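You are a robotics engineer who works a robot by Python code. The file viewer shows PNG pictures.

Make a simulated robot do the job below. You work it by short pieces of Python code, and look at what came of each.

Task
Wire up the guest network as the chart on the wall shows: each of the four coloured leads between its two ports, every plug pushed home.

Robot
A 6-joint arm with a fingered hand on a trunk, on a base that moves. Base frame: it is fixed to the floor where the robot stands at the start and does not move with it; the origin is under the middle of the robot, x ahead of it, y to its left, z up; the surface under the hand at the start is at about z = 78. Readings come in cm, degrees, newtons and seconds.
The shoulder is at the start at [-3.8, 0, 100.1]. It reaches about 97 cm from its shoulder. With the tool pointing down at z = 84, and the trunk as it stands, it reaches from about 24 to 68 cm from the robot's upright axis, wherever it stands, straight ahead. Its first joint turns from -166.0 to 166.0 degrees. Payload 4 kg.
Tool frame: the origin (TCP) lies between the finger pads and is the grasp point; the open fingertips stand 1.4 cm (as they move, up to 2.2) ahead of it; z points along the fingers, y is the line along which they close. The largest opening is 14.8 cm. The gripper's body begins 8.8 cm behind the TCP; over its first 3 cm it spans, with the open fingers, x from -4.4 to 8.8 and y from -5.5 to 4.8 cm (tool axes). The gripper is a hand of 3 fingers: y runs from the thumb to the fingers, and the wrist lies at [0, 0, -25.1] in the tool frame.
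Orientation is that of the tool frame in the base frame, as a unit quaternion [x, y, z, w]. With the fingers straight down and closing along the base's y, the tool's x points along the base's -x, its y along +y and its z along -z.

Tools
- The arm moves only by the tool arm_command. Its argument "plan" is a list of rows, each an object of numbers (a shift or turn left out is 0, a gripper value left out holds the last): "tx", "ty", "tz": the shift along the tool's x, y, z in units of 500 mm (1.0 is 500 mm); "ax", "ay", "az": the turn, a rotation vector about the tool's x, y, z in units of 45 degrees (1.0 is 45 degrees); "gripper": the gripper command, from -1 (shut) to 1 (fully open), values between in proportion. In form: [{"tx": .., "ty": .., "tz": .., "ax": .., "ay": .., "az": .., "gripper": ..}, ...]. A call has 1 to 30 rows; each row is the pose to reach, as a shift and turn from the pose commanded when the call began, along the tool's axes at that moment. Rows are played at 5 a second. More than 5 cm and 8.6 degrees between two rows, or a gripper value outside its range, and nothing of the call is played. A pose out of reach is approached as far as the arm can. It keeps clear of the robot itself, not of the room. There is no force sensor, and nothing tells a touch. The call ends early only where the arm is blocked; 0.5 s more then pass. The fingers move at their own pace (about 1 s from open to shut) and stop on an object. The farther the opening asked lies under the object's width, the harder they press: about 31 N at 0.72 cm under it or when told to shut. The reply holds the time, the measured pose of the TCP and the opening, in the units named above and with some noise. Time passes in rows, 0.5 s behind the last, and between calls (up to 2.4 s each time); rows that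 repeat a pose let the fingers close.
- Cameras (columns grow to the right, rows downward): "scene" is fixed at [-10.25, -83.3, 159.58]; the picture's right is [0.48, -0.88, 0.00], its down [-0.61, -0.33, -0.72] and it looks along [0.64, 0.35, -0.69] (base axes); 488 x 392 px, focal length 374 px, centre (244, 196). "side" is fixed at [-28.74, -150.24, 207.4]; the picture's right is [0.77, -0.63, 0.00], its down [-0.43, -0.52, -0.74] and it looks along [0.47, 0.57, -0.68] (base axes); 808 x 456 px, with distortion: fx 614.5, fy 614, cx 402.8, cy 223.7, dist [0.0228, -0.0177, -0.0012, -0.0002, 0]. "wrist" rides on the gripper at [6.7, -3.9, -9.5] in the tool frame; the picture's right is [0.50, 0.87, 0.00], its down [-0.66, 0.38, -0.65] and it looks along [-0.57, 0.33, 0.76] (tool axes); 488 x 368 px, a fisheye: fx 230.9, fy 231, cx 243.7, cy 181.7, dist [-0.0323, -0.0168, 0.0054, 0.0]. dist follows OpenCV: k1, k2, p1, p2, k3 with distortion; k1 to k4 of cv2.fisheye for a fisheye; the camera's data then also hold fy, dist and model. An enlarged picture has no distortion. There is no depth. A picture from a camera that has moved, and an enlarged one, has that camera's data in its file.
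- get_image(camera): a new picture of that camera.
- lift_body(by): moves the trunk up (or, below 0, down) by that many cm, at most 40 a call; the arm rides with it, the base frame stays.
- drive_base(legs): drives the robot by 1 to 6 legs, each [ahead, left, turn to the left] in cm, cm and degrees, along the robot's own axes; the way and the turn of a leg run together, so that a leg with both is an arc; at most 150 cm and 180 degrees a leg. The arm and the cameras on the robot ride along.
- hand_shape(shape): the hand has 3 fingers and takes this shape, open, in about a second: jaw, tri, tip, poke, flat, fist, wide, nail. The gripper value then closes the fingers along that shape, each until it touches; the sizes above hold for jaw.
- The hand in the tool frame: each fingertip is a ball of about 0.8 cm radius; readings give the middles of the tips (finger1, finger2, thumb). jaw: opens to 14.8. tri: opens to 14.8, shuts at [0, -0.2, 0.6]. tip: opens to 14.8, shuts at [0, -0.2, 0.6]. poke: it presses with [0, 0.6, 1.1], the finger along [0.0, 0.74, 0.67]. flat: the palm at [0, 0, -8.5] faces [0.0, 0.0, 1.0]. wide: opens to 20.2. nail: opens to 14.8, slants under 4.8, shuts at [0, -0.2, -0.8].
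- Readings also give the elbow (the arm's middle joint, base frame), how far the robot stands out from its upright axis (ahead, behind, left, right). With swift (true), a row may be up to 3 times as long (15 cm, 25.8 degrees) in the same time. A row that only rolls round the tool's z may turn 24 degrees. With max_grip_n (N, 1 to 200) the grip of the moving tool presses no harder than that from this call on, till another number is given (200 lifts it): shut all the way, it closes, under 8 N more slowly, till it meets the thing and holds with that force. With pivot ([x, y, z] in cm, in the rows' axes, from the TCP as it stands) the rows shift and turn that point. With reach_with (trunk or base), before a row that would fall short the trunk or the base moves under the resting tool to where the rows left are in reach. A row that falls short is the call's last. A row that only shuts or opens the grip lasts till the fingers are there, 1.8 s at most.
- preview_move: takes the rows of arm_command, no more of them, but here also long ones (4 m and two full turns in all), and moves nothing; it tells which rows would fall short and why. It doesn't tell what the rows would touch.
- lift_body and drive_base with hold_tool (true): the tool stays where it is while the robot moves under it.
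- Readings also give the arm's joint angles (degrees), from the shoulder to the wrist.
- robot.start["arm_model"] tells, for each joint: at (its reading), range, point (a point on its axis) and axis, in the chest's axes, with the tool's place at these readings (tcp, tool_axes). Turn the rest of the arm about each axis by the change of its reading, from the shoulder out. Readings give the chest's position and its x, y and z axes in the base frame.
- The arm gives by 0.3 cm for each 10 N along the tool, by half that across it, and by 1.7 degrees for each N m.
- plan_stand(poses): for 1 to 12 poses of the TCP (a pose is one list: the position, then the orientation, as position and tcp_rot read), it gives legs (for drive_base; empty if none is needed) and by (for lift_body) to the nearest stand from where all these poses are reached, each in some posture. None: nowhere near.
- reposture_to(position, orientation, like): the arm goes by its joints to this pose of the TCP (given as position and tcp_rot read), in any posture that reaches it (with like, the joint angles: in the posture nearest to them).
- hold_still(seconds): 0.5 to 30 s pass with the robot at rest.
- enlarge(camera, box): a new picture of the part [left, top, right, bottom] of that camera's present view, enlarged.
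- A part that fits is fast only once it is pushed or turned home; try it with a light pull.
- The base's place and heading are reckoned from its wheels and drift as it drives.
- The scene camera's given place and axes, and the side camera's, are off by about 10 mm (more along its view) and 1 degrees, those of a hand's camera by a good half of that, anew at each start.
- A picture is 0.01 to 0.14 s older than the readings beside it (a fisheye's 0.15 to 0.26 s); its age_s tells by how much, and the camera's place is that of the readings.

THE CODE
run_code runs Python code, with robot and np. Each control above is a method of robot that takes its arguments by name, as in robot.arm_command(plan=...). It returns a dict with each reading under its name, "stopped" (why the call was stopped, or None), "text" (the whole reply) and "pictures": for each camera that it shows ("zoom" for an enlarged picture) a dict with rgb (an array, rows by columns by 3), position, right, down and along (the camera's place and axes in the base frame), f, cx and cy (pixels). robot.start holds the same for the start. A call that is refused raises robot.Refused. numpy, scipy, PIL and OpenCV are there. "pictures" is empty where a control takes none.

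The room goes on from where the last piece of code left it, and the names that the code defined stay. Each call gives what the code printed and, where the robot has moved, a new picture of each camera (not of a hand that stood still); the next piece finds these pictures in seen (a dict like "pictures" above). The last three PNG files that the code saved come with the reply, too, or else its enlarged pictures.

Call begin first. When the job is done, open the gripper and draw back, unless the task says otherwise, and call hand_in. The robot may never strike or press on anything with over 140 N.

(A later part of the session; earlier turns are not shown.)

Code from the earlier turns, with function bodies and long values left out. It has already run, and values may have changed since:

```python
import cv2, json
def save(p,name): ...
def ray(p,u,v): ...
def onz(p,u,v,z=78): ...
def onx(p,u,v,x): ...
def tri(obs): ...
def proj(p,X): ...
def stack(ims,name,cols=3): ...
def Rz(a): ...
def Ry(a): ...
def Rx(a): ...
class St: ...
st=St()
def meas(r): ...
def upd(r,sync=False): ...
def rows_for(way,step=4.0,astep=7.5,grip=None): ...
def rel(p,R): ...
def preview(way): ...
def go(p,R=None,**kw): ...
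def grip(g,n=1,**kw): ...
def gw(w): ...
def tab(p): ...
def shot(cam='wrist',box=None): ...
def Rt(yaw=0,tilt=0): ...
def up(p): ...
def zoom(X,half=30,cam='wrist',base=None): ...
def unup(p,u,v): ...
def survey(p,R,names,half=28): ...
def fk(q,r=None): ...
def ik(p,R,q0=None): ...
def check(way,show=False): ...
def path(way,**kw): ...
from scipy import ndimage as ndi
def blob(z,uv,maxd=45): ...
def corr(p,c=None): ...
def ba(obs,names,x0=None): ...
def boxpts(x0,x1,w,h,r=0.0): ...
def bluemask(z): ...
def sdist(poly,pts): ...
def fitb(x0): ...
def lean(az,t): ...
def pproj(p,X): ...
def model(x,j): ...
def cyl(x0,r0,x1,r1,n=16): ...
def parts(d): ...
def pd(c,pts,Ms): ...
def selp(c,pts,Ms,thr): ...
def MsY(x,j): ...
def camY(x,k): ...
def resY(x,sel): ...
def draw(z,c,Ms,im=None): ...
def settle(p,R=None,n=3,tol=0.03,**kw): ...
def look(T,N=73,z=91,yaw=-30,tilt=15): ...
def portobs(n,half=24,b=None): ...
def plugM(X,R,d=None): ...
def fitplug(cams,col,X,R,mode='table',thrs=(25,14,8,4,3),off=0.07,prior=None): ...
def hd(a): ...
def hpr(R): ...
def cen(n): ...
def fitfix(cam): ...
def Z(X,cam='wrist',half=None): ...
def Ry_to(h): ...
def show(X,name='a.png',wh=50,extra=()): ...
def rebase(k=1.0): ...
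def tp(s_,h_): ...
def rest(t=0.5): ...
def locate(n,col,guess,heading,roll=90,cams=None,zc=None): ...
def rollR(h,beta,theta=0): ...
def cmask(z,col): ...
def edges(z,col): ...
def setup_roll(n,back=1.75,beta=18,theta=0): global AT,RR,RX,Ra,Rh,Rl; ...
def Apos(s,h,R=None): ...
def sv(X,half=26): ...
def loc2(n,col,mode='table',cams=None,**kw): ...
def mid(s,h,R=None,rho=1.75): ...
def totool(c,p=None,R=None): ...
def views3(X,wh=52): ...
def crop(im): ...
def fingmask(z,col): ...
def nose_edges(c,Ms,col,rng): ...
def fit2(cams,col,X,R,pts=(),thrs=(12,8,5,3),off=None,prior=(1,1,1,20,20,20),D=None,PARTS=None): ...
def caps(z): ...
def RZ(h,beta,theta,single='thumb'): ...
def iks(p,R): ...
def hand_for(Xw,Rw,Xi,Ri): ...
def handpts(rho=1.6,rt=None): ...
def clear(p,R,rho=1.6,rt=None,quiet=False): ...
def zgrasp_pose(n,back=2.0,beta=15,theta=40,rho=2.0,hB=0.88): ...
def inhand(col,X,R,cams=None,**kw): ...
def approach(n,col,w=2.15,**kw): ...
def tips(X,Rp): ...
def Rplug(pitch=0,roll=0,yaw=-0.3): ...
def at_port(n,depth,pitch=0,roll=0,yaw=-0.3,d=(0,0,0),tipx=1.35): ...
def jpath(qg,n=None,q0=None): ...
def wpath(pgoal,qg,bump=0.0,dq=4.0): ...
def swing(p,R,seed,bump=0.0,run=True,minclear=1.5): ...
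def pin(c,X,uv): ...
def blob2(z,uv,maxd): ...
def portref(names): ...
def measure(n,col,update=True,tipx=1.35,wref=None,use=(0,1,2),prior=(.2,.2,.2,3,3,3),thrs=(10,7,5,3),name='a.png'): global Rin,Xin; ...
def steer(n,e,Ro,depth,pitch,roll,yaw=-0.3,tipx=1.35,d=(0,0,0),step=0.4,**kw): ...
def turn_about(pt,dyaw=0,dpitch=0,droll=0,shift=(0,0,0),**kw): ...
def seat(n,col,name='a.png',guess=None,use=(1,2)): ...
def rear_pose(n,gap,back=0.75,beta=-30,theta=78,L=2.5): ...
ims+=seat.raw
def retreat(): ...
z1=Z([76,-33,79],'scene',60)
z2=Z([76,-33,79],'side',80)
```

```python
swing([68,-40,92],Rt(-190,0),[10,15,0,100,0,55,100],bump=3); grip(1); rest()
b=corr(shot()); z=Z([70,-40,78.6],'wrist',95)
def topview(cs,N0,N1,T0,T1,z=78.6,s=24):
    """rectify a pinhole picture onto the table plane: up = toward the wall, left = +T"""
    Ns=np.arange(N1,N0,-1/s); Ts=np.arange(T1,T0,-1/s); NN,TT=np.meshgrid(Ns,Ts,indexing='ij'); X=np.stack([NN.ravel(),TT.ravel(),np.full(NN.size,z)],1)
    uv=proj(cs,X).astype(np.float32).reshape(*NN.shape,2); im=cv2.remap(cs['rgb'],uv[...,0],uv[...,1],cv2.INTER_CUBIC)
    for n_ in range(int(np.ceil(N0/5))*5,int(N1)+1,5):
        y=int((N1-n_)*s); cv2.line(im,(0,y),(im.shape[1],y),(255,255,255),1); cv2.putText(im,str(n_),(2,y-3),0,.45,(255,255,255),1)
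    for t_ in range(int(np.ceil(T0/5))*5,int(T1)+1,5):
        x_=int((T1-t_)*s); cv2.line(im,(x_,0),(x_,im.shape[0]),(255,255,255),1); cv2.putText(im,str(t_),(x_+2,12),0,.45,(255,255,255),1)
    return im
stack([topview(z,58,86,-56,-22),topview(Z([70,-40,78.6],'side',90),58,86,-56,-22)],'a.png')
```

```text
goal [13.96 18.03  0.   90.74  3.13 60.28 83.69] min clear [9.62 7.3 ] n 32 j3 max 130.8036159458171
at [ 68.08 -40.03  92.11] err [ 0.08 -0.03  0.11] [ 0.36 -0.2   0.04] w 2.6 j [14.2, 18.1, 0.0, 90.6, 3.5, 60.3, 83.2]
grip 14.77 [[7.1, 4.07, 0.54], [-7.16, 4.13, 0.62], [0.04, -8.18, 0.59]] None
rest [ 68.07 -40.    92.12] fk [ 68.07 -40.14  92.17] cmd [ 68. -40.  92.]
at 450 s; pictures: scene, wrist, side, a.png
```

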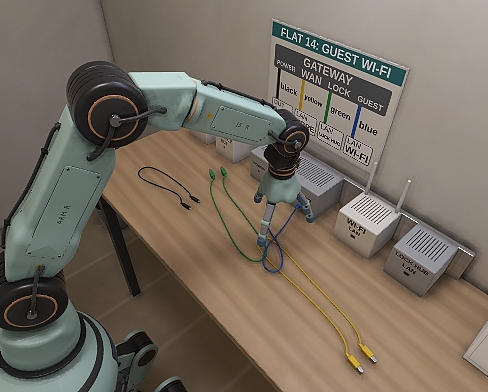

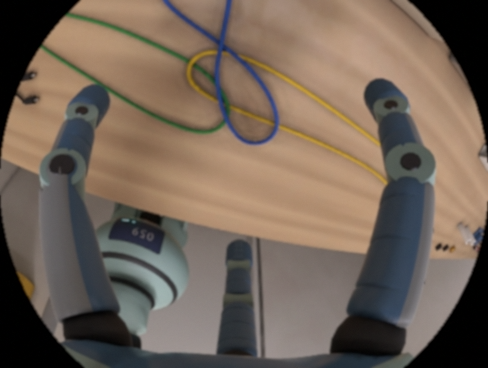

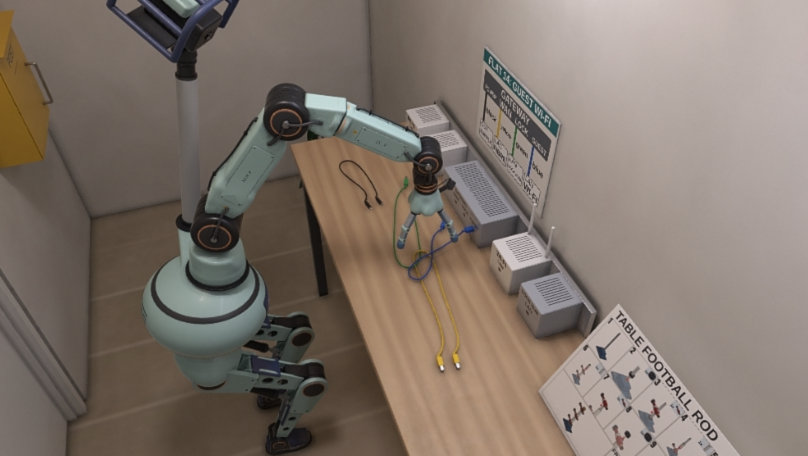

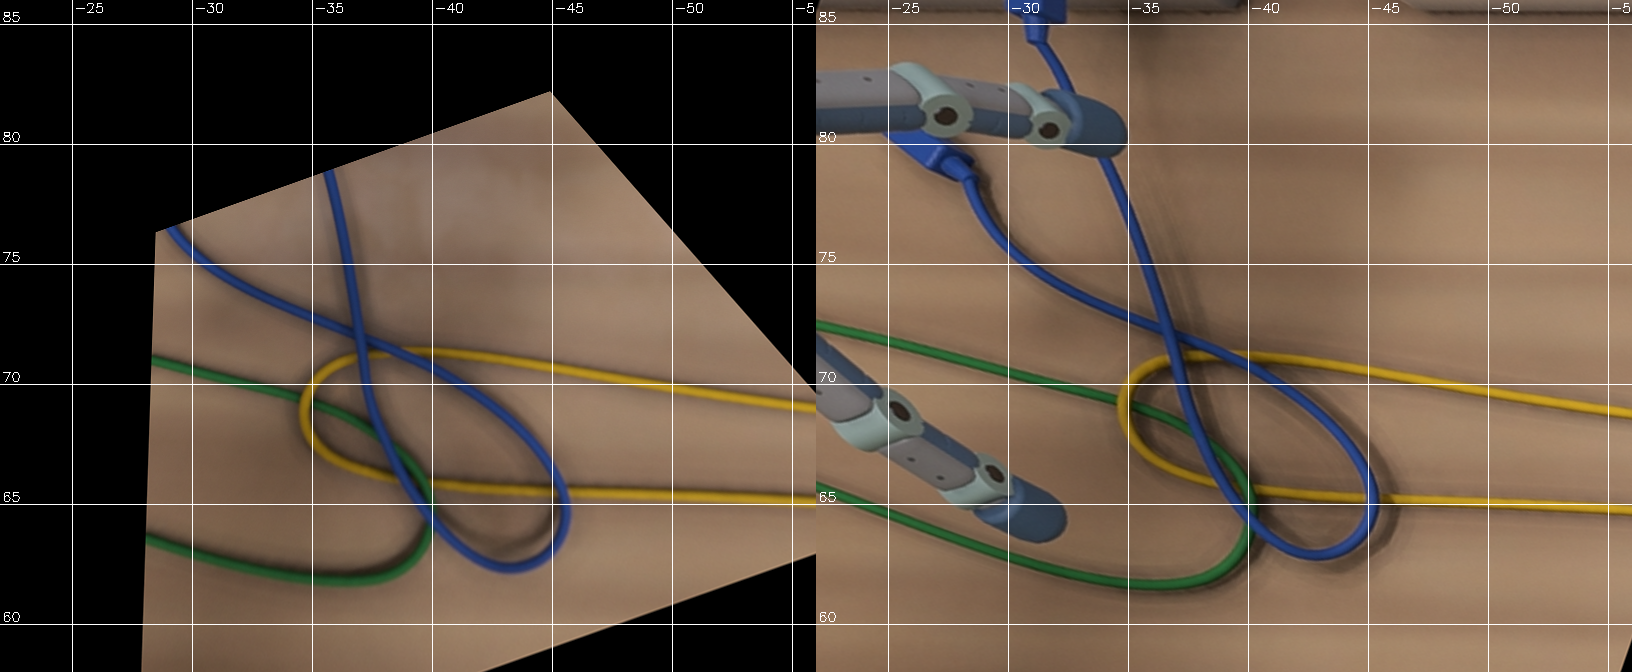

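```python
grip(gw(1.9),4,max_grip_n=6)
go([68.1,-43.4,83],Rt(-131,0),step=1.5); f=rest(); st.cp=(f+st.p)/2
go([68.1,-43.4,79.85],step=0.5); rest()
ims=[Z(st.p,'wrist',60)['rgb']]
grip(-1,1); rest(); print(st.r['fingertips']); ims.append(Z(st.p,'wrist',60)['rgb'])
go([68.3,-44.5,83],step=0.5); ims.append(crop(Z([72,-38,80],'side',70)['rgb']))
stack(ims,'a.png')
```

```text
grip 1.98 [[1.44, 0.89, 0.59], [-1.42, 0.86, 0.54], [-0.05, -1.76, 0.57]] None
at [ 68.25 -43.37  83.  ] err [0.15 0.03 0.  ] [ 0.06 -0.1  -0.09] w 1.98 j [17.0, 26.3, 0.0, 93.3, 4.4, 49.5, 20.5]
rest [ 68.26 -43.38  83.  ] fk [ 68.16 -43.35  83.  ] cmd [ 68.1 -43.4  83. ]
at [ 68.01 -43.51  79.76] err [-0.09 -0.11 -0.09] [-0.03 -0.16 -0.2 ] w 1.98 j [17.0, 29.0, 0.0, 94.7, 4.7, 45.5, 20.1]
rest [ 68.02 -43.51  79.79] fk [ 67.92 -43.46  79.81] cmd [ 68.1  -43.4   79.85]
grip 0.0 [[0.71, 0.36, 0.81], [-0.39, 0.4, 0.82], [0.06, -0.44, 0.78]] None
rest [ 68.02 -43.51  79.81] fk [ 67.95 -43.47  79.91] cmd [ 68.1  -43.4   79.85]
[[0.62, 0.44, 0.73], [-0.4, 0.4, 0.81], [0.02, -0.43, 0.8]]
at [ 68.32 -44.65  82.89] err [ 0.02 -0.15 -0.11] [-0.13 -0.22 -0.2 ] w 0.0 j [18.3, 27.0, 0.0, 92.4, 4.7, 49.8, 19.2]
at 462 s; pictures: scene, wrist, side, a.png
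```

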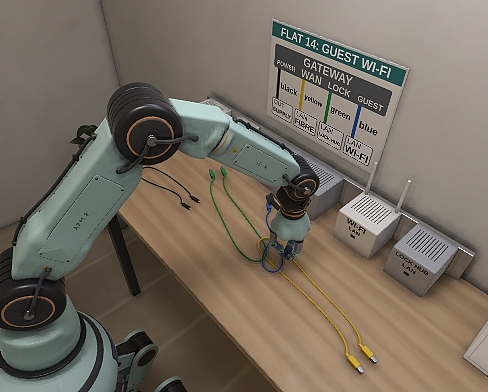

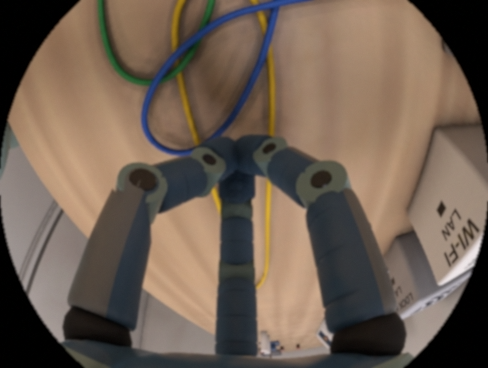

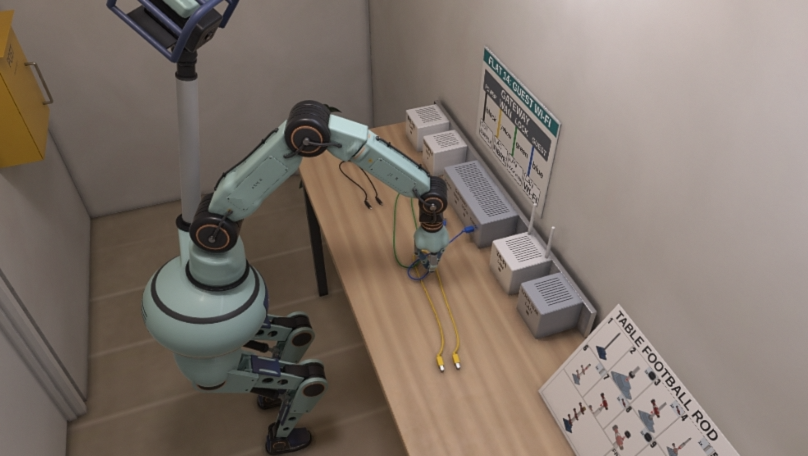

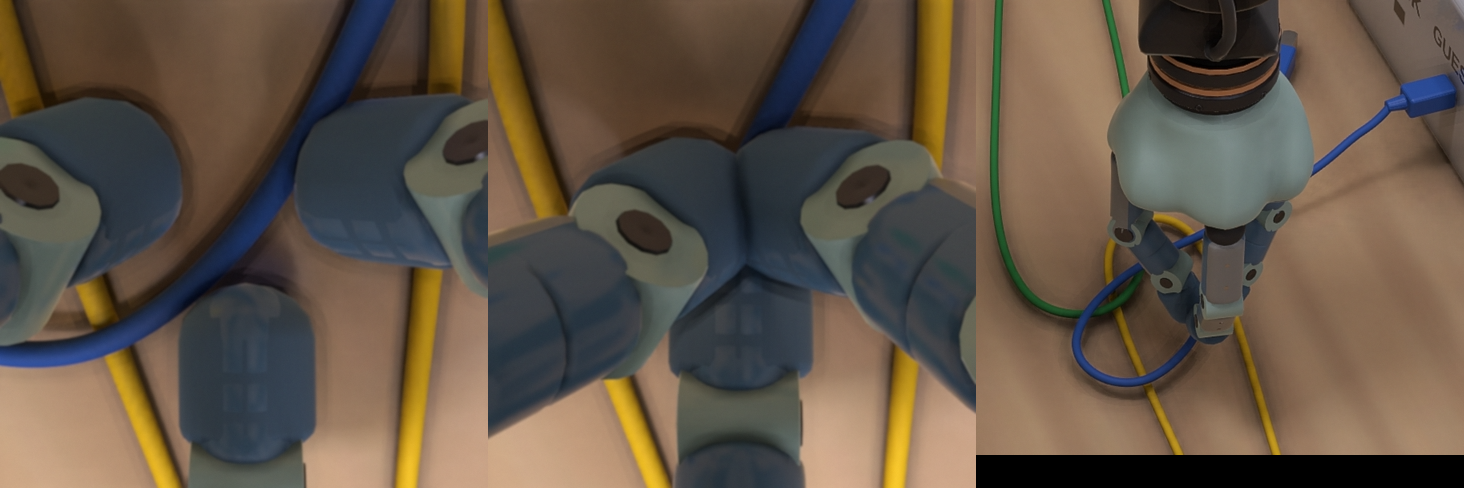

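```python
grip(gw(2.2),4); go([66.5,-45,83],Rt(-155,0),step=1.5); rest()
zw=Z([66,-44.5,79],'wrist',80); zsd=Z([66,-44.5,79],'side',40)
go([66.5,-45,83],Rt(-215,0),step=1.5); rest(); zw2=Z([66,-44.5,79],'wrist',80)
def centreline(c,col,pt,rad=4):
    m=cmask(c,col); dt=ndi.distance_transform_edt(m); rid=(dt>=ndi.maximum_filter(dt,3)-0.3)&(dt>2.5)
    return np.argwhere(rid)[:,::-1].astype(float)
stack([topview(c_,60,73,-51,-37,z=79.0,s=36) for c_ in(zw,zw2,zsd)],'a.png')
```

```text
grip 2.34 [[1.67, 0.9, 0.59], [-1.65, 0.91, 0.65], [0.07, -1.86, 0.6]] None
at [ 66.46 -45.19  82.84] err [-0.04 -0.19 -0.16] [ 0.21  0.09 -0.16] w 2.34 j [19.6, 25.1, 0.0, 96.0, 5.4, 48.3, 41.2]
rest [ 66.48 -45.17  82.86] fk [ 66.33 -45.13  82.98] cmd [ 66.5 -45.   83. ]
at [ 66.4  -44.91  82.97] err [-0.1   0.09 -0.03] [ 0.15  0.21 -0.1 ] w 2.34 j [19.4, 25.1, 0.0, 95.9, 5.0, 48.6, 101.6]
rest [ 66.41 -44.92  82.96] fk [ 66.34 -45.03  83.02] cmd [ 66.5 -45.   83. ]
at 469 s; pictures: scene, wrist, side, a.png
```

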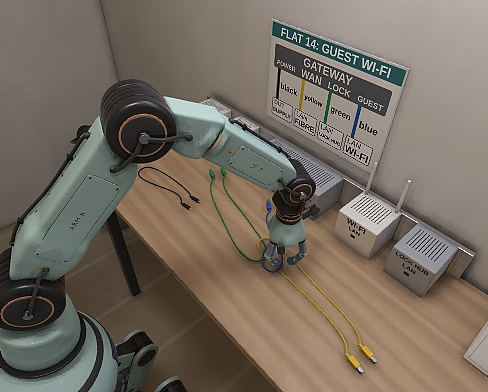

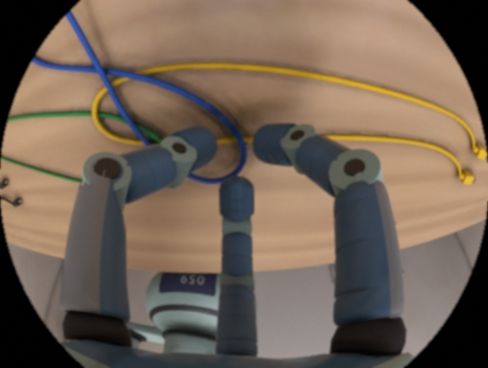

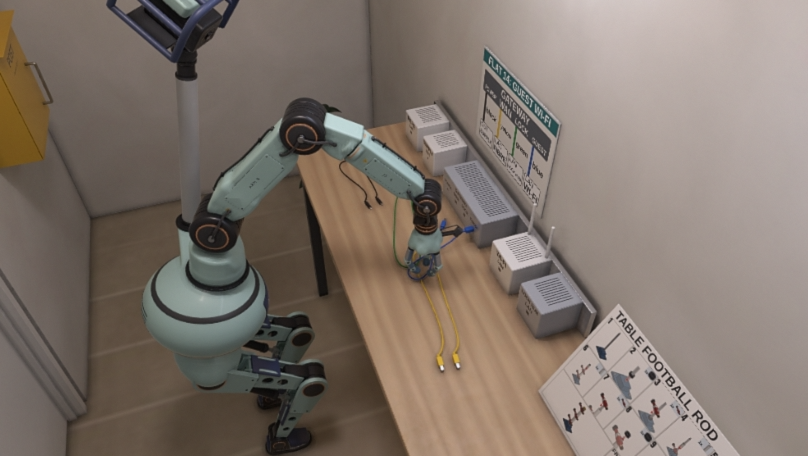

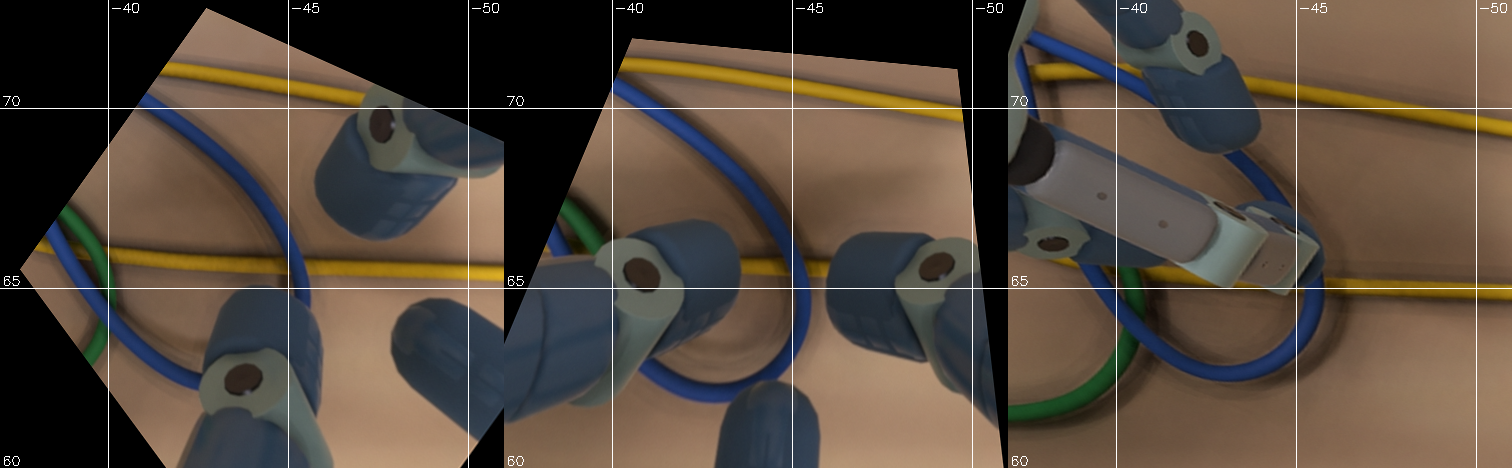

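```python
go([63.3,-44.7,83],Rt(-50,0),step=1.5); f=rest(); st.cp=(f+st.p)/2
go([63.3,-44.7,79.78],step=0.5); rest()
ims=[Z(st.p,'wrist',60)['rgb']]
grip(gw(1.0),3,max_grip_n=5); grip(-1,1); rest(); print(st.r['fingertips']); ims.append(Z(st.p,'wrist',60)['rgb'])
go([64,-45,84],step=0.5); ims.append(crop(Z([70,-40,80],'side',70)['rgb']))
stack(ims,'a.png')
```

```text
at [ 63.14 -44.86  82.99] err [-0.16 -0.16 -0.01] [-0.03 -0.11 -0.13] w 2.34 j [20.4, 21.2, 0.0, 103.3, 5.6, 44.9, -65.0]
rest [ 63.14 -44.86  82.98] fk [ 63.12 -44.73  82.97] cmd [ 63.3 -44.7  83. ]
at [ 63.51 -44.56  80.11] err [0.21 0.14 0.33] [-0.09 -0.33 -0.22] w 2.38 j [19.9, 24.4, 0.0, 103.7, 5.9, 41.1, -64.7]
rest [ 63.5  -44.56  80.15] fk [ 63.43 -44.61  80.06] cmd [ 63.3  -44.7   79.78]
grip 1.04 [[1.13, 0.6, 0.55], [-1.1, 0.63, 0.55], [-0.02, -1.28, 0.62]] None
grip 0.0 [[0.69, 0.47, 0.82], [-0.73, 0.36, 0.78], [0.02, -0.6, 0.88]] None
rest [ 63.59 -44.63  80.06] fk [ 63.44 -44.62  80.05] cmd [ 63.3  -44.7   79.78]
[[0.56, 0.46, 0.79], [-0.59, 0.38, 0.83], [0.01, -0.44, 0.8]]
at [ 64.26 -44.87  83.86] err [ 0.26  0.13 -0.14] [ 0.   -0.   -0.32] w 0.0 j [20.3, 21.6, 0.0, 100.6, 5.3, 47.2, -64.3]
at 483 s; pictures: scene, wrist, side, a.png
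```

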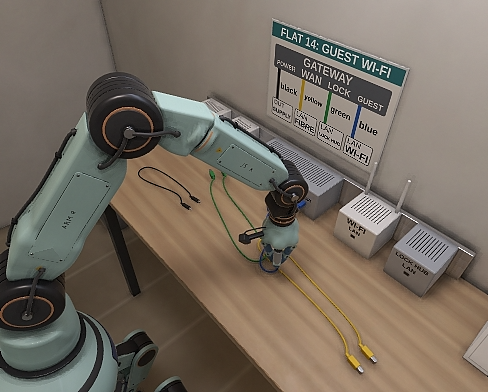

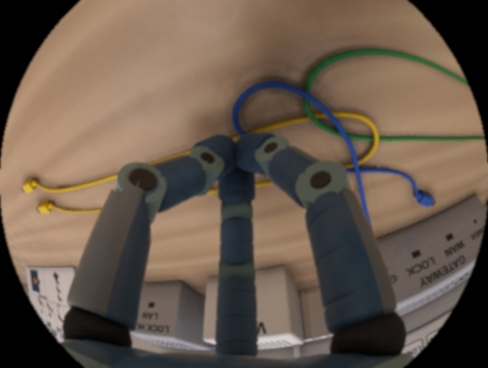

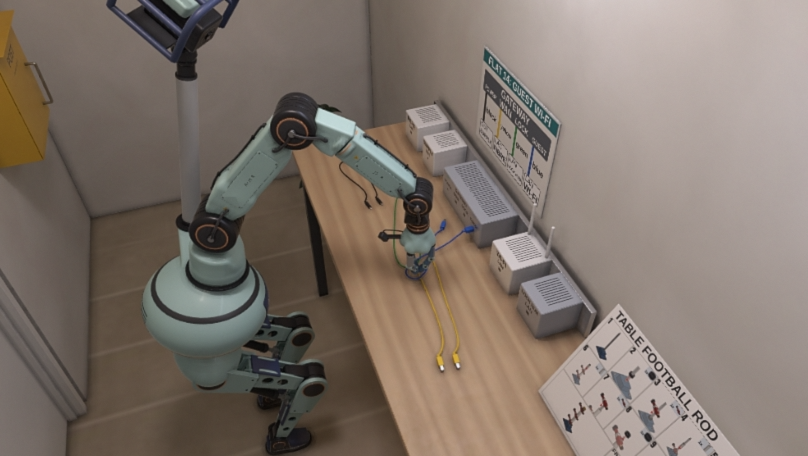

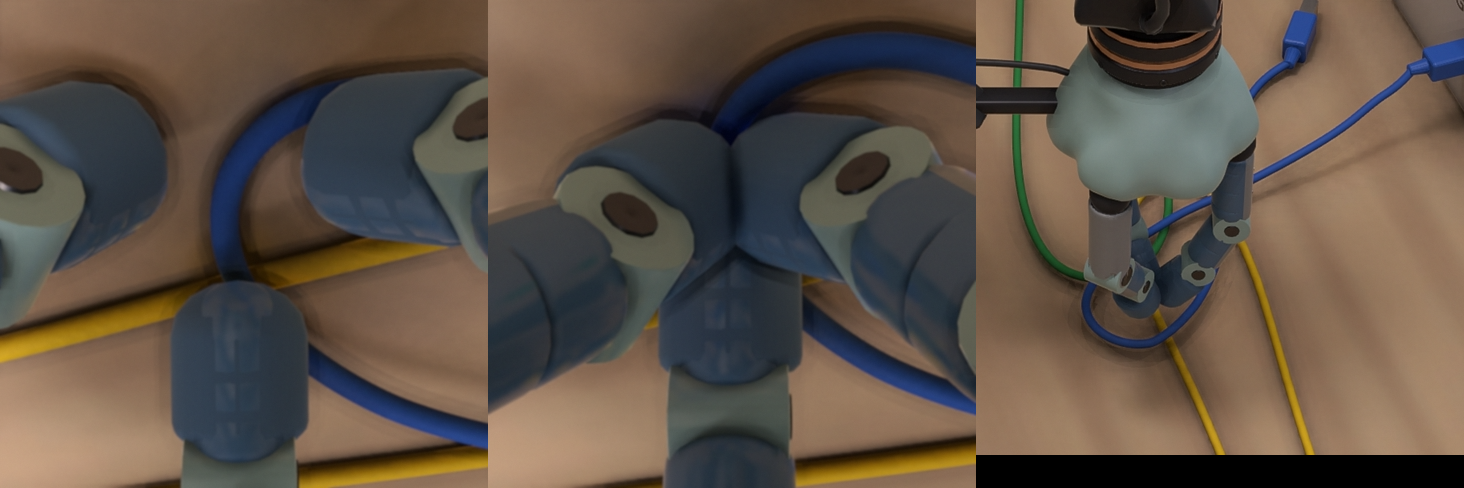

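```python
grip(gw(2.2),4); go([63.2,-44.7,83.5],Rt(-110,0),step=1.5); f=rest(); st.cp=(f+st.p)/2
zw=Z([64,-44,79],'wrist',80)
stack([topview(zw,58,71,-51,-37,z=79.2,s=36)],'a.png')
```

```text
grip 2.29 [[1.62, 0.97, 0.68], [-1.73, 0.97, 0.63], [0.07, -1.96, 0.59]] None
at [ 63.32 -44.64  83.6 ] err [0.12 0.06 0.1 ] [ 0.08  0.08 -0.18] w 2.27 j [20.4, 21.0, 0.0, 102.6, 5.6, 46.2, -4.7]
rest [ 63.33 -44.63  83.6 ] fk [ 63.2  -44.68  83.52] cmd [ 63.2 -44.7  83.5]
at 489 s; pictures: scene, wrist, side, a.png
```

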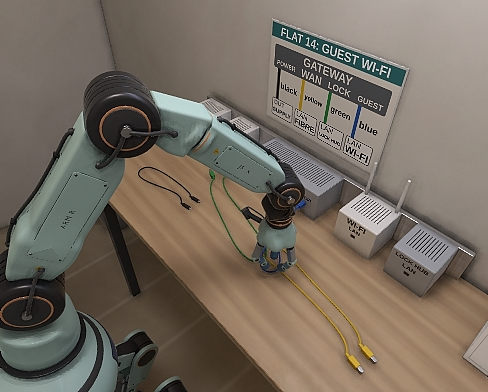

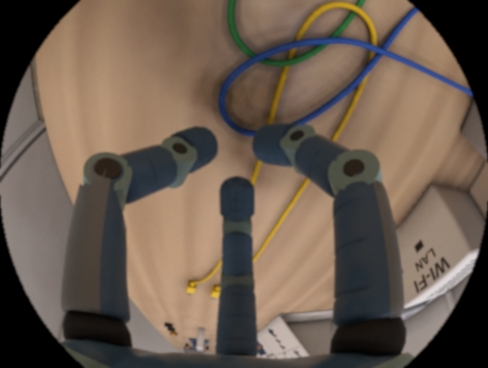

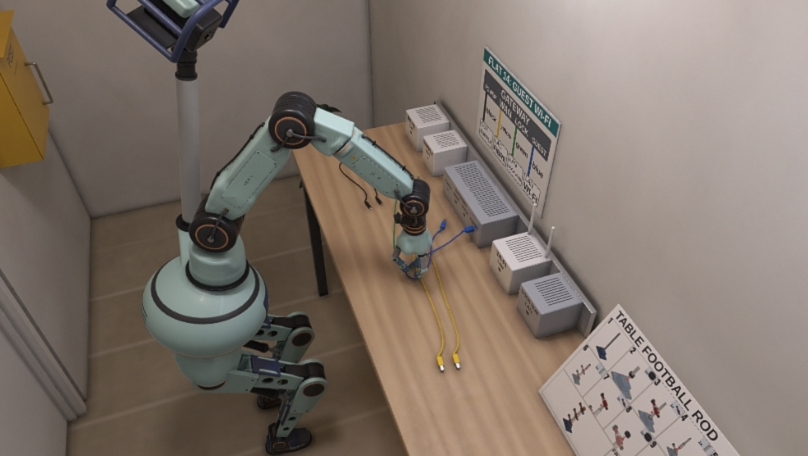

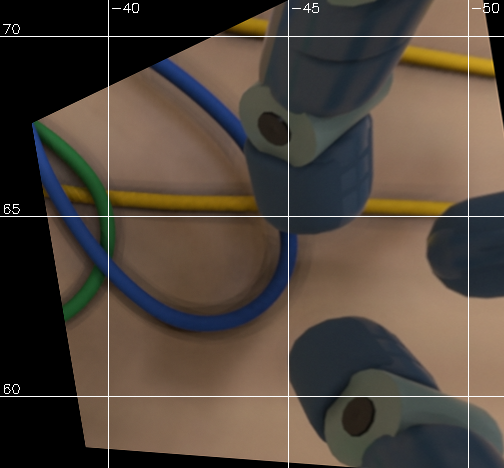

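```python
go([62.7,-44.4,81.5],step=1); go([62.7,-44.4,79.72],step=0.5); rest()
ims=[Z(st.p,'wrist',60)['rgb']]
grip(gw(1.0),3,max_grip_n=5); ims.append(Z(st.p,'wrist',60)['rgb']); grip(-1,1); rest(); print(st.r['fingertips']); ims.append(Z(st.p,'wrist',60)['rgb'])
go([64,-45,84],step=0.5); ims.append(crop(Z([70,-40,80],'side',70)['rgb']))
stack(ims,'a.png',4)
```

```text
at [ 62.72 -44.38  81.4 ] err [ 0.02  0.02 -0.1 ] [ 0.25  0.24 -0.18] w 2.27 j [20.2, 22.3, 0.0, 104.6, 5.9, 42.8, -5.1]
at [ 62.88 -44.45  79.68] err [ 0.18 -0.05 -0.04] [ 0.25  0.24 -0.18] w 2.27 j [20.1, 24.1, 0.0, 105.0, 6.1, 40.7, -5.3]
rest [ 62.88 -44.45  79.68] fk [ 62.68 -44.5   79.7 ] cmd [ 62.7  -44.4   79.72]
grip 1.2 [[0.82, 0.6, 0.43], [-0.72, 0.5, 0.51], [0.02, -1.17, 0.48]] None
grip 1.09 [[0.82, 0.6, 0.43], [-0.72, 0.5, 0.51], [0.02, -1.17, 0.48]] None
rest [ 62.87 -44.46  79.68] fk [ 62.68 -44.5   79.7 ] cmd [ 62.7  -44.4   79.72]
[[0.82, 0.6, 0.43], [-0.94, 0.51, 0.49], [0.02, -1.17, 0.48]]
at [ 63.84 -45.1   83.86] err [-0.16 -0.1  -0.14] [ 0.25  0.24 -0.07] w 1.04 j [20.6, 21.5, 0.0, 100.7, 5.5, 47.5, -4.9]
at 496 s; pictures: scene, wrist, side, a.png
```

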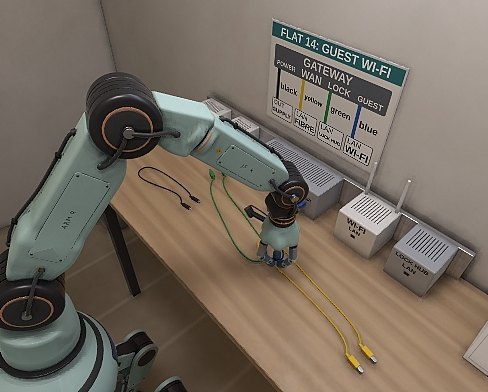

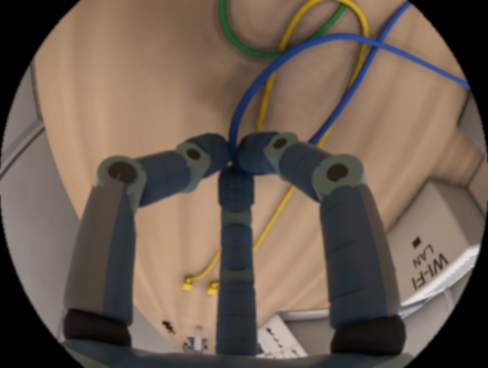

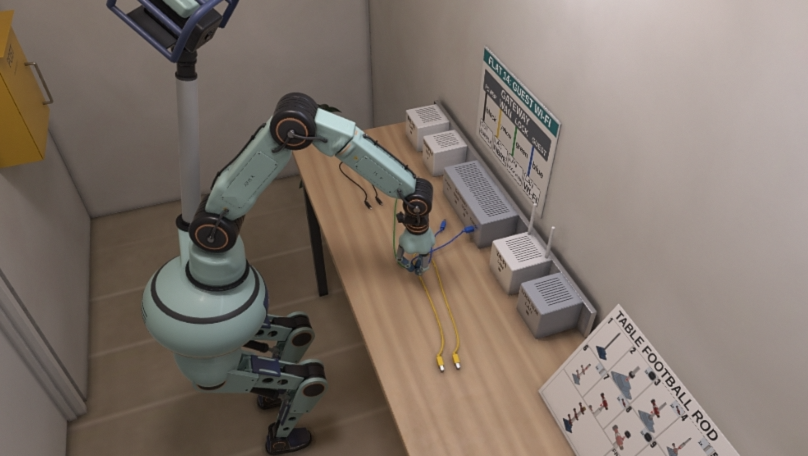

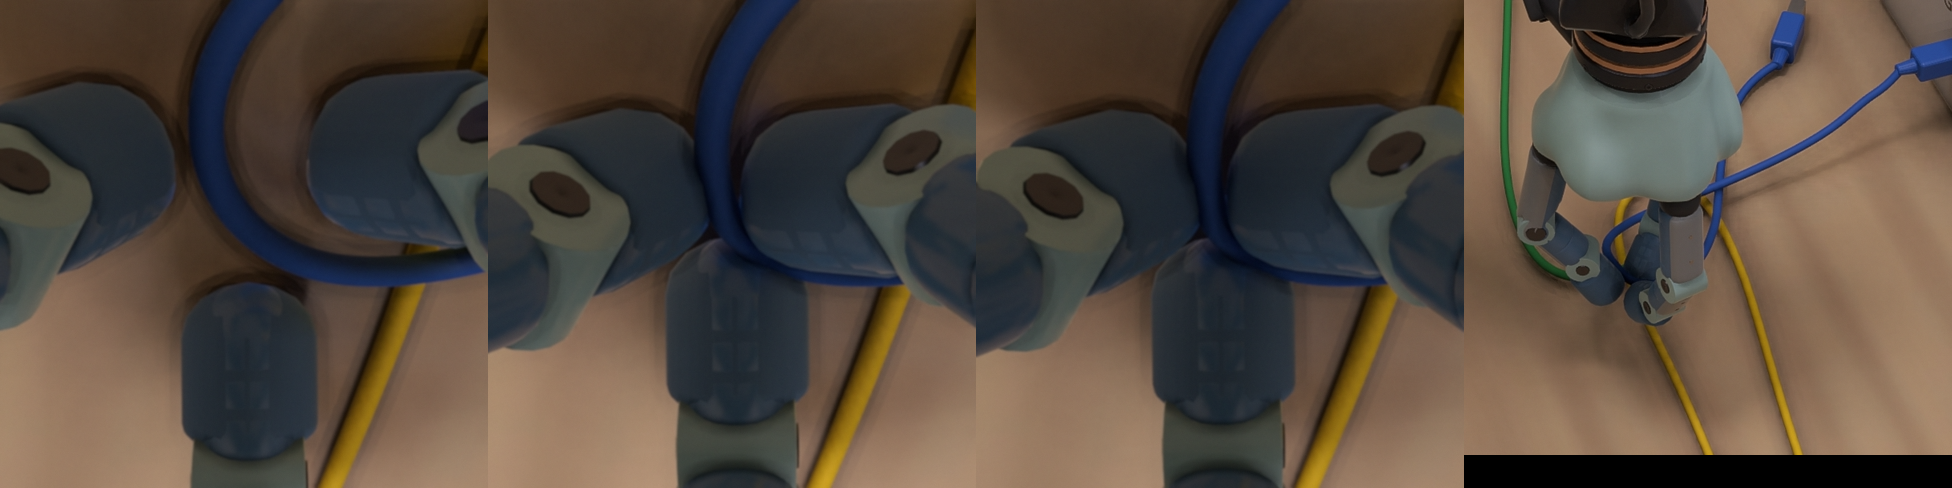

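```python
ims=[]
for p_,y_ in [([69,-48,91],-130),([75,-48,98],-160),([77,-46.5,102],-185)]:
    go(p_,Rt(y_,0),step=1.0,astep=5); print(np.linalg.norm(np.array(p_)-[82.1,-35.2,83.4]))
    ims+=[Z([78,-40,85],'scene',70)['rgb'],crop(Z([78,-40,85],'side',85)['rgb'])]
stack(ims[::2]+ims[1::2],'a.png',3)
```

```text
at [ 69.12 -47.97  90.76] err [ 0.12  0.03 -0.24] [ 0.03  0.16 -0.04] w 0.88 j [22.0, 24.4, 0.0, 82.8, 4.9, 62.7, 15.1]
19.829523443592883
at [ 75.12 -47.91  97.86] err [ 0.12  0.09 -0.14] [0.1  0.4  0.15] w 0.87 j [20.2, 31.2, 0.0, 58.5, 3.9, 80.0, 48.4]
20.673896584824053
at [ 77.09 -46.43 101.93] err [ 0.09  0.07 -0.07] [-0.01  0.11 -0.01] w 0.87 j [18.3, 34.4, 0.0, 45.9, 3.4, 89.2, 76.0]
22.35307585098748
at 503 s; pictures: scene, wrist, side, a.png
```

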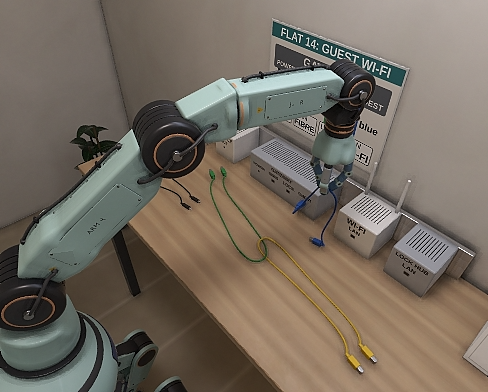

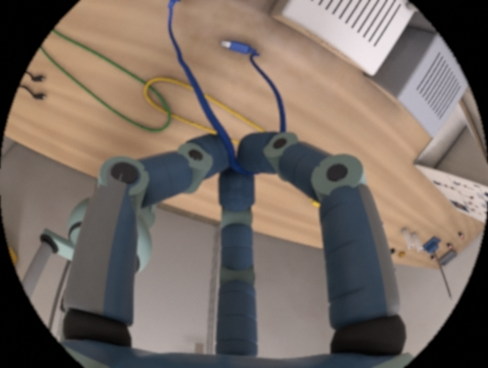

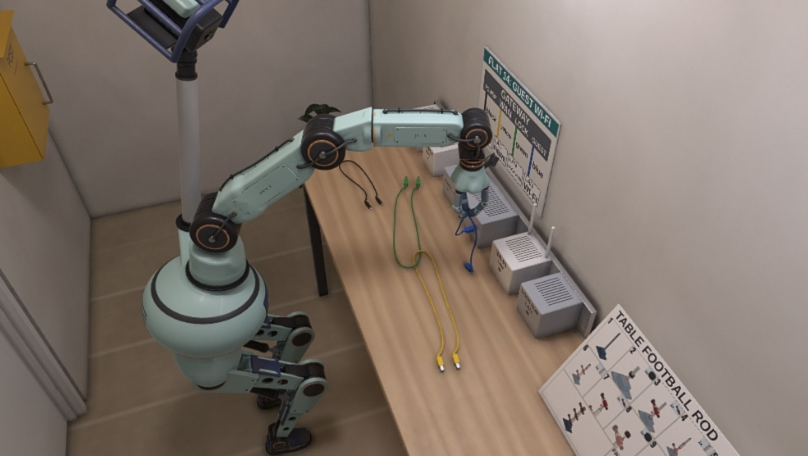

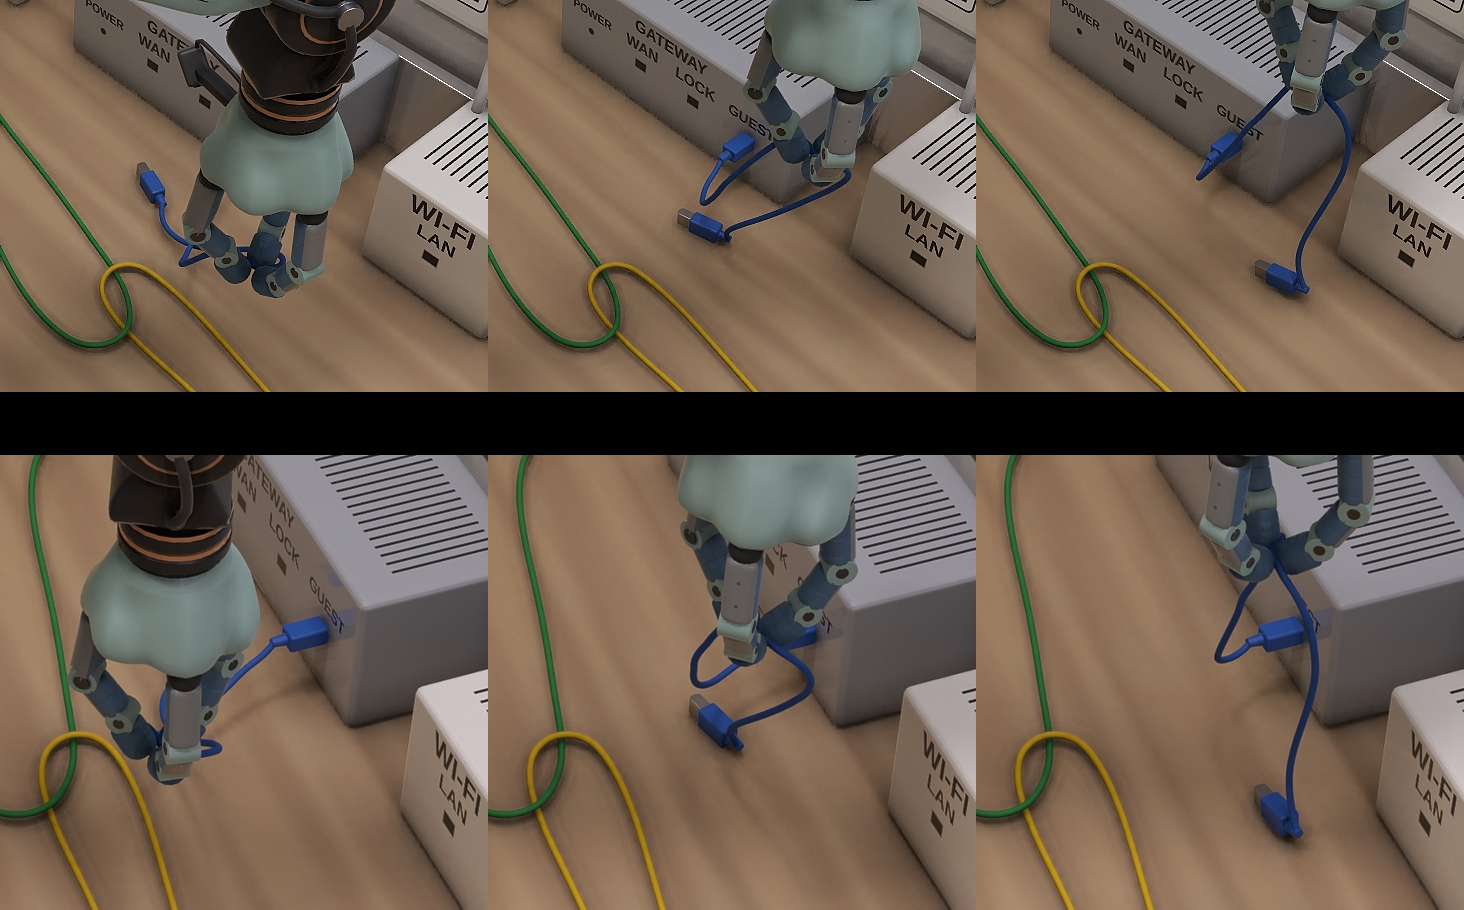

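```python
ims=[]
for p_,y_ in [([71,-51,95],-185),([66,-50,88],-185),([63.5,-47,83],-185)]:
    go(p_,Rt(y_,0),step=1.0,astep=5); print(np.linalg.norm(np.array(p_)-[82.1,-35.2,83.4]))
    ims+=[Z([76,-46,82],'scene',70)['rgb'],crop(Z([76,-46,82],'side',85)['rgb'])]
stack(ims[::2]+ims[1::2],'a.png',3)
```

```text
at [ 71.23 -51.15  95.08] err [ 0.23 -0.15  0.08] [-0.01  0.11 -0.01] w 0.87 j [24.3, 27.4, 0.0, 70.6, 4.8, 71.9, 68.5]
22.525763028141792
at [ 65.87 -49.95  87.93] err [-0.13  0.05 -0.07] [-0.01  0.11 -0.01] w 0.87 j [25.0, 23.4, 0.0, 90.2, 5.6, 56.4, 66.1]
22.347483079756426
at [ 63.57 -46.91  82.95] err [ 0.07  0.09 -0.05] [-0.13  0.1  -0.01] w 0.88 j [22.6, 23.0, 0.0, 100.4, 5.8, 46.4, 67.6]
22.030887408363736
at 509 s; pictures: scene, wrist, side, a.png
```

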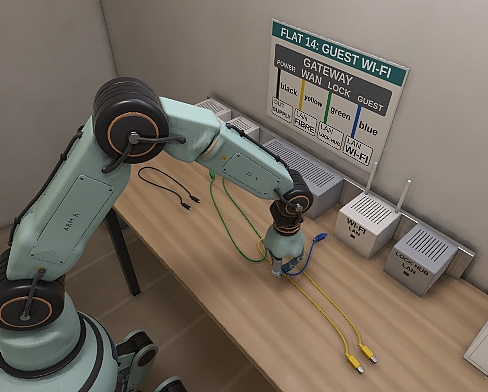

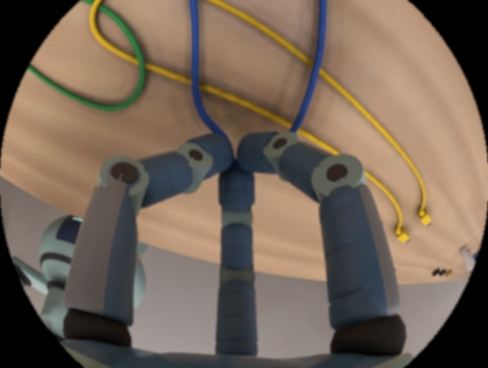

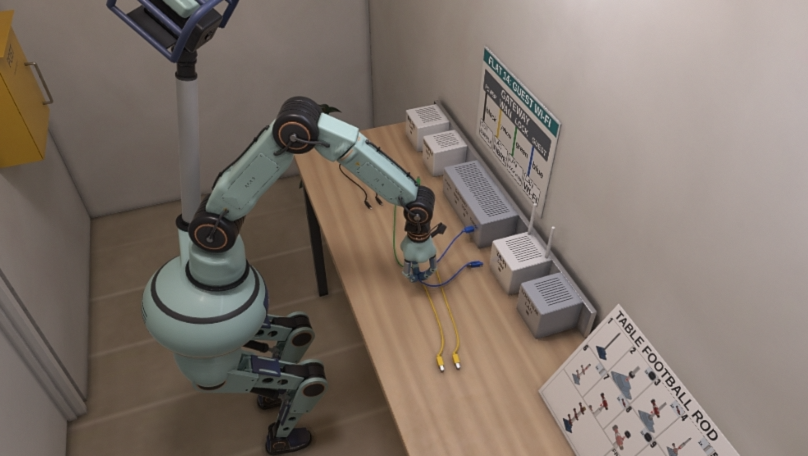

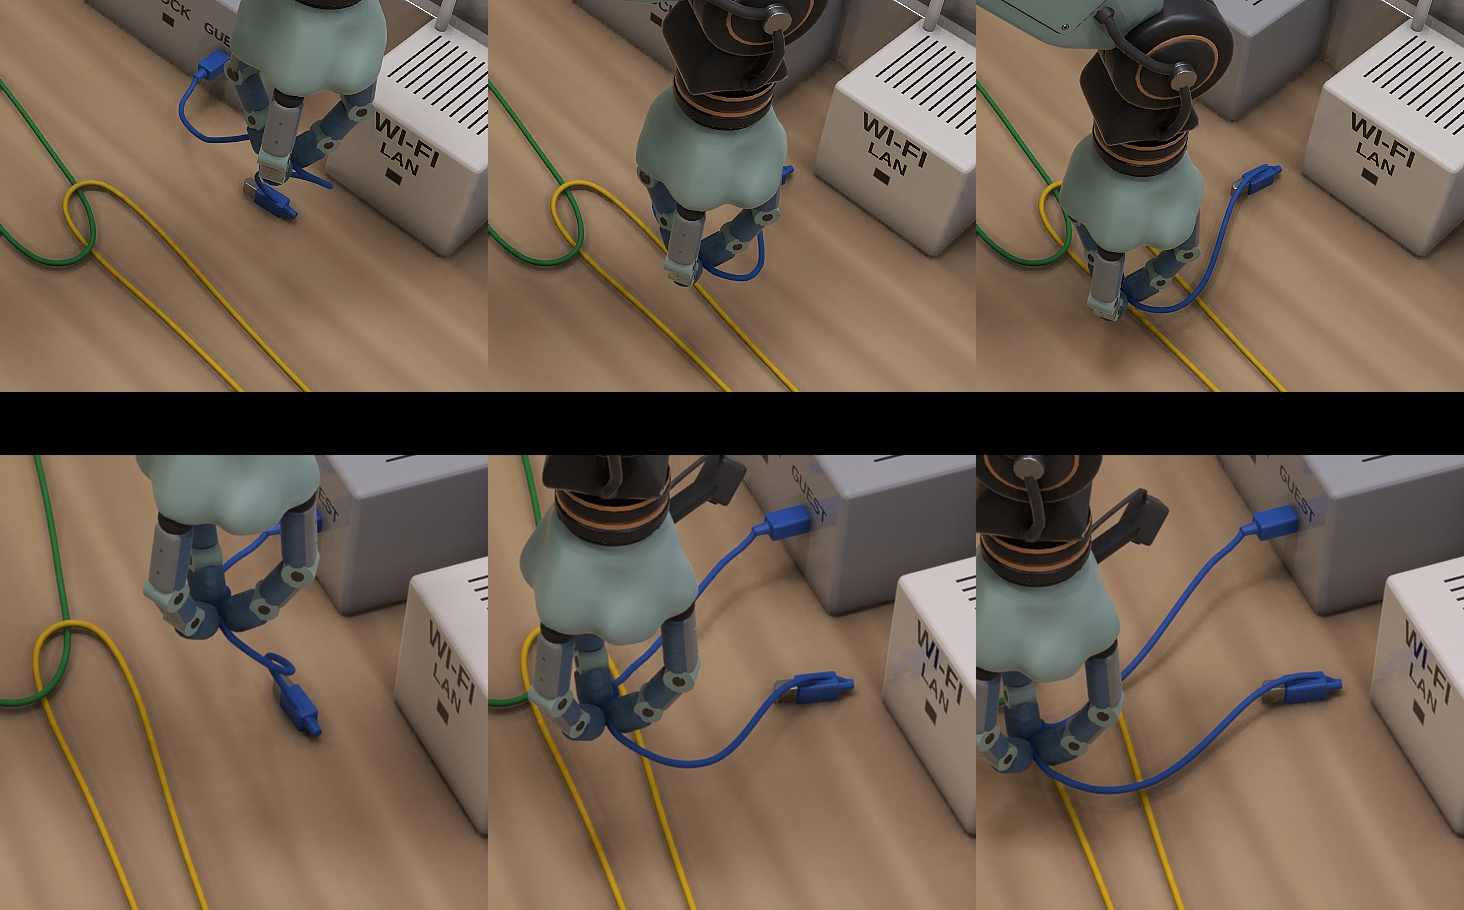

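```python
go([63.5,-47,80.3],step=0.6); grip(gw(3.0),4); go([63.5,-47,87],step=1.5); grip(1)
go([72,-46,88],Rt(-60,0)); rest()
V=[Z([79,-48,79],'wrist',60),Z([79,-48,79],'scene',30),Z([79,-48,79],'side',30)]
stack([up(V[0]),V[1]['rgb'],crop(V[2]['rgb'])],'a.png')
```

```text
at [ 63.61 -46.98  80.43] err [0.11 0.02 0.13] [-0.03  0.23 -0.01] w 0.88 j [22.4, 25.5, 0.0, 101.1, 6.2, 43.3, 67.3]
grip 2.97 [[1.98, 1.09, 0.56], [-2.08, 1.31, 0.59], [0.03, -2.31, 0.56]] None
at [ 63.46 -47.22  86.94] err [-0.04 -0.22 -0.06] [-0.13  0.1  -0.01] w 2.97 j [23.2, 19.5, 0.0, 98.6, 5.5, 51.7, 67.7]
grip 14.74 [[7.07, 4.08, 0.57], [-7.0, 4.07, 0.63], [0.03, -8.19, 0.67]] None
at [ 72.12 -46.05  88.12] err [ 0.12 -0.05  0.12] [ 0.23  0.28 -0.13] w 14.74 j [18.7, 29.2, 0.0, 78.7, 4.3, 61.8, -51.3]
rest [ 72.12 -46.05  88.12] fk [ 72.04 -45.96  88.  ] cmd [ 72. -46.  88.]
at 519 s; pictures: scene, wrist, side, a.png
```

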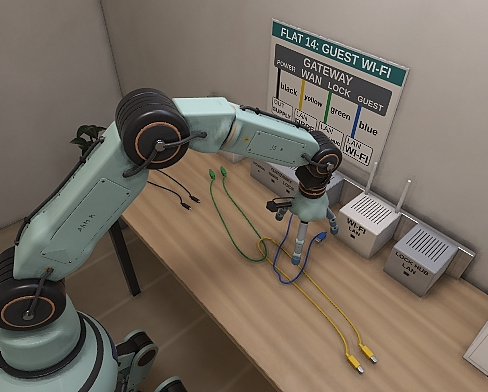

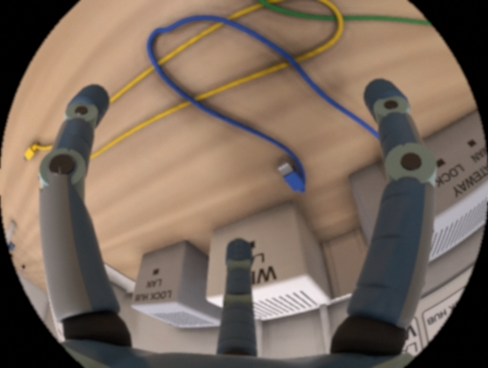

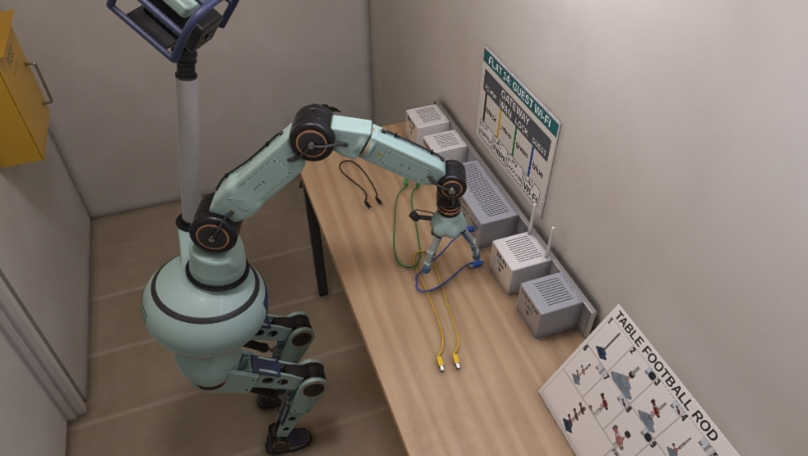

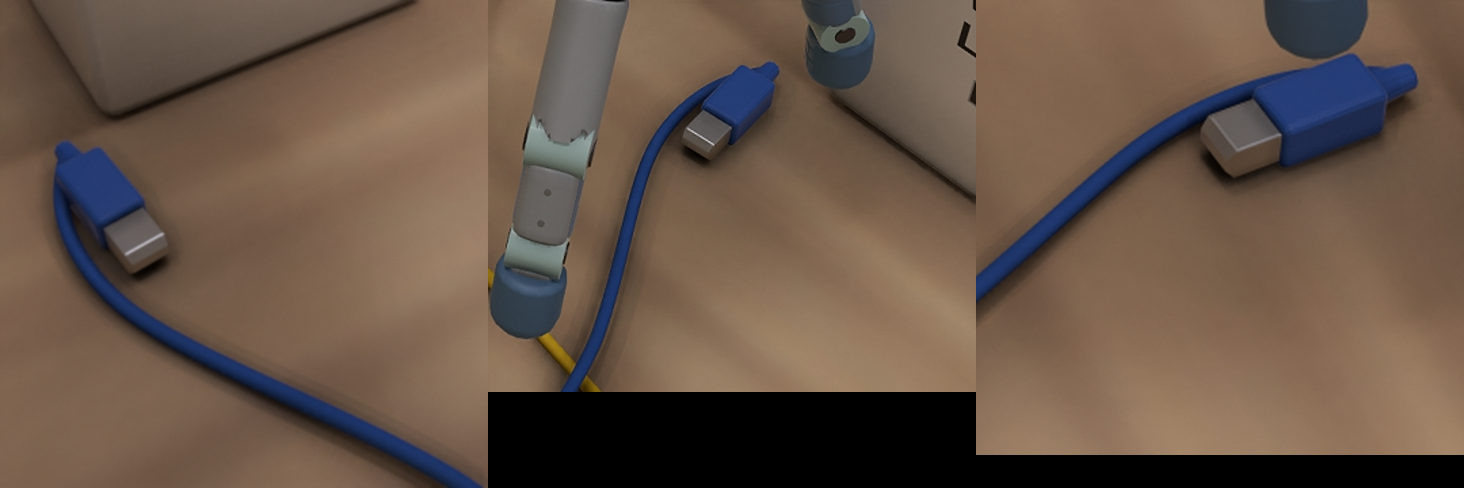

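```python
ims=locate('bA','blue',[81,-46.5],180,roll=0,cams=[V[0],V[2]]); stack([crop(i) for i in ims]+[topview(V[0],72,86,-53,-40,s=34)],'a.png')
```

```text
bA [ 81.96 -46.26  78.76] [-137.6    0.     0. ]
at 519 s; pictures: a.png
```

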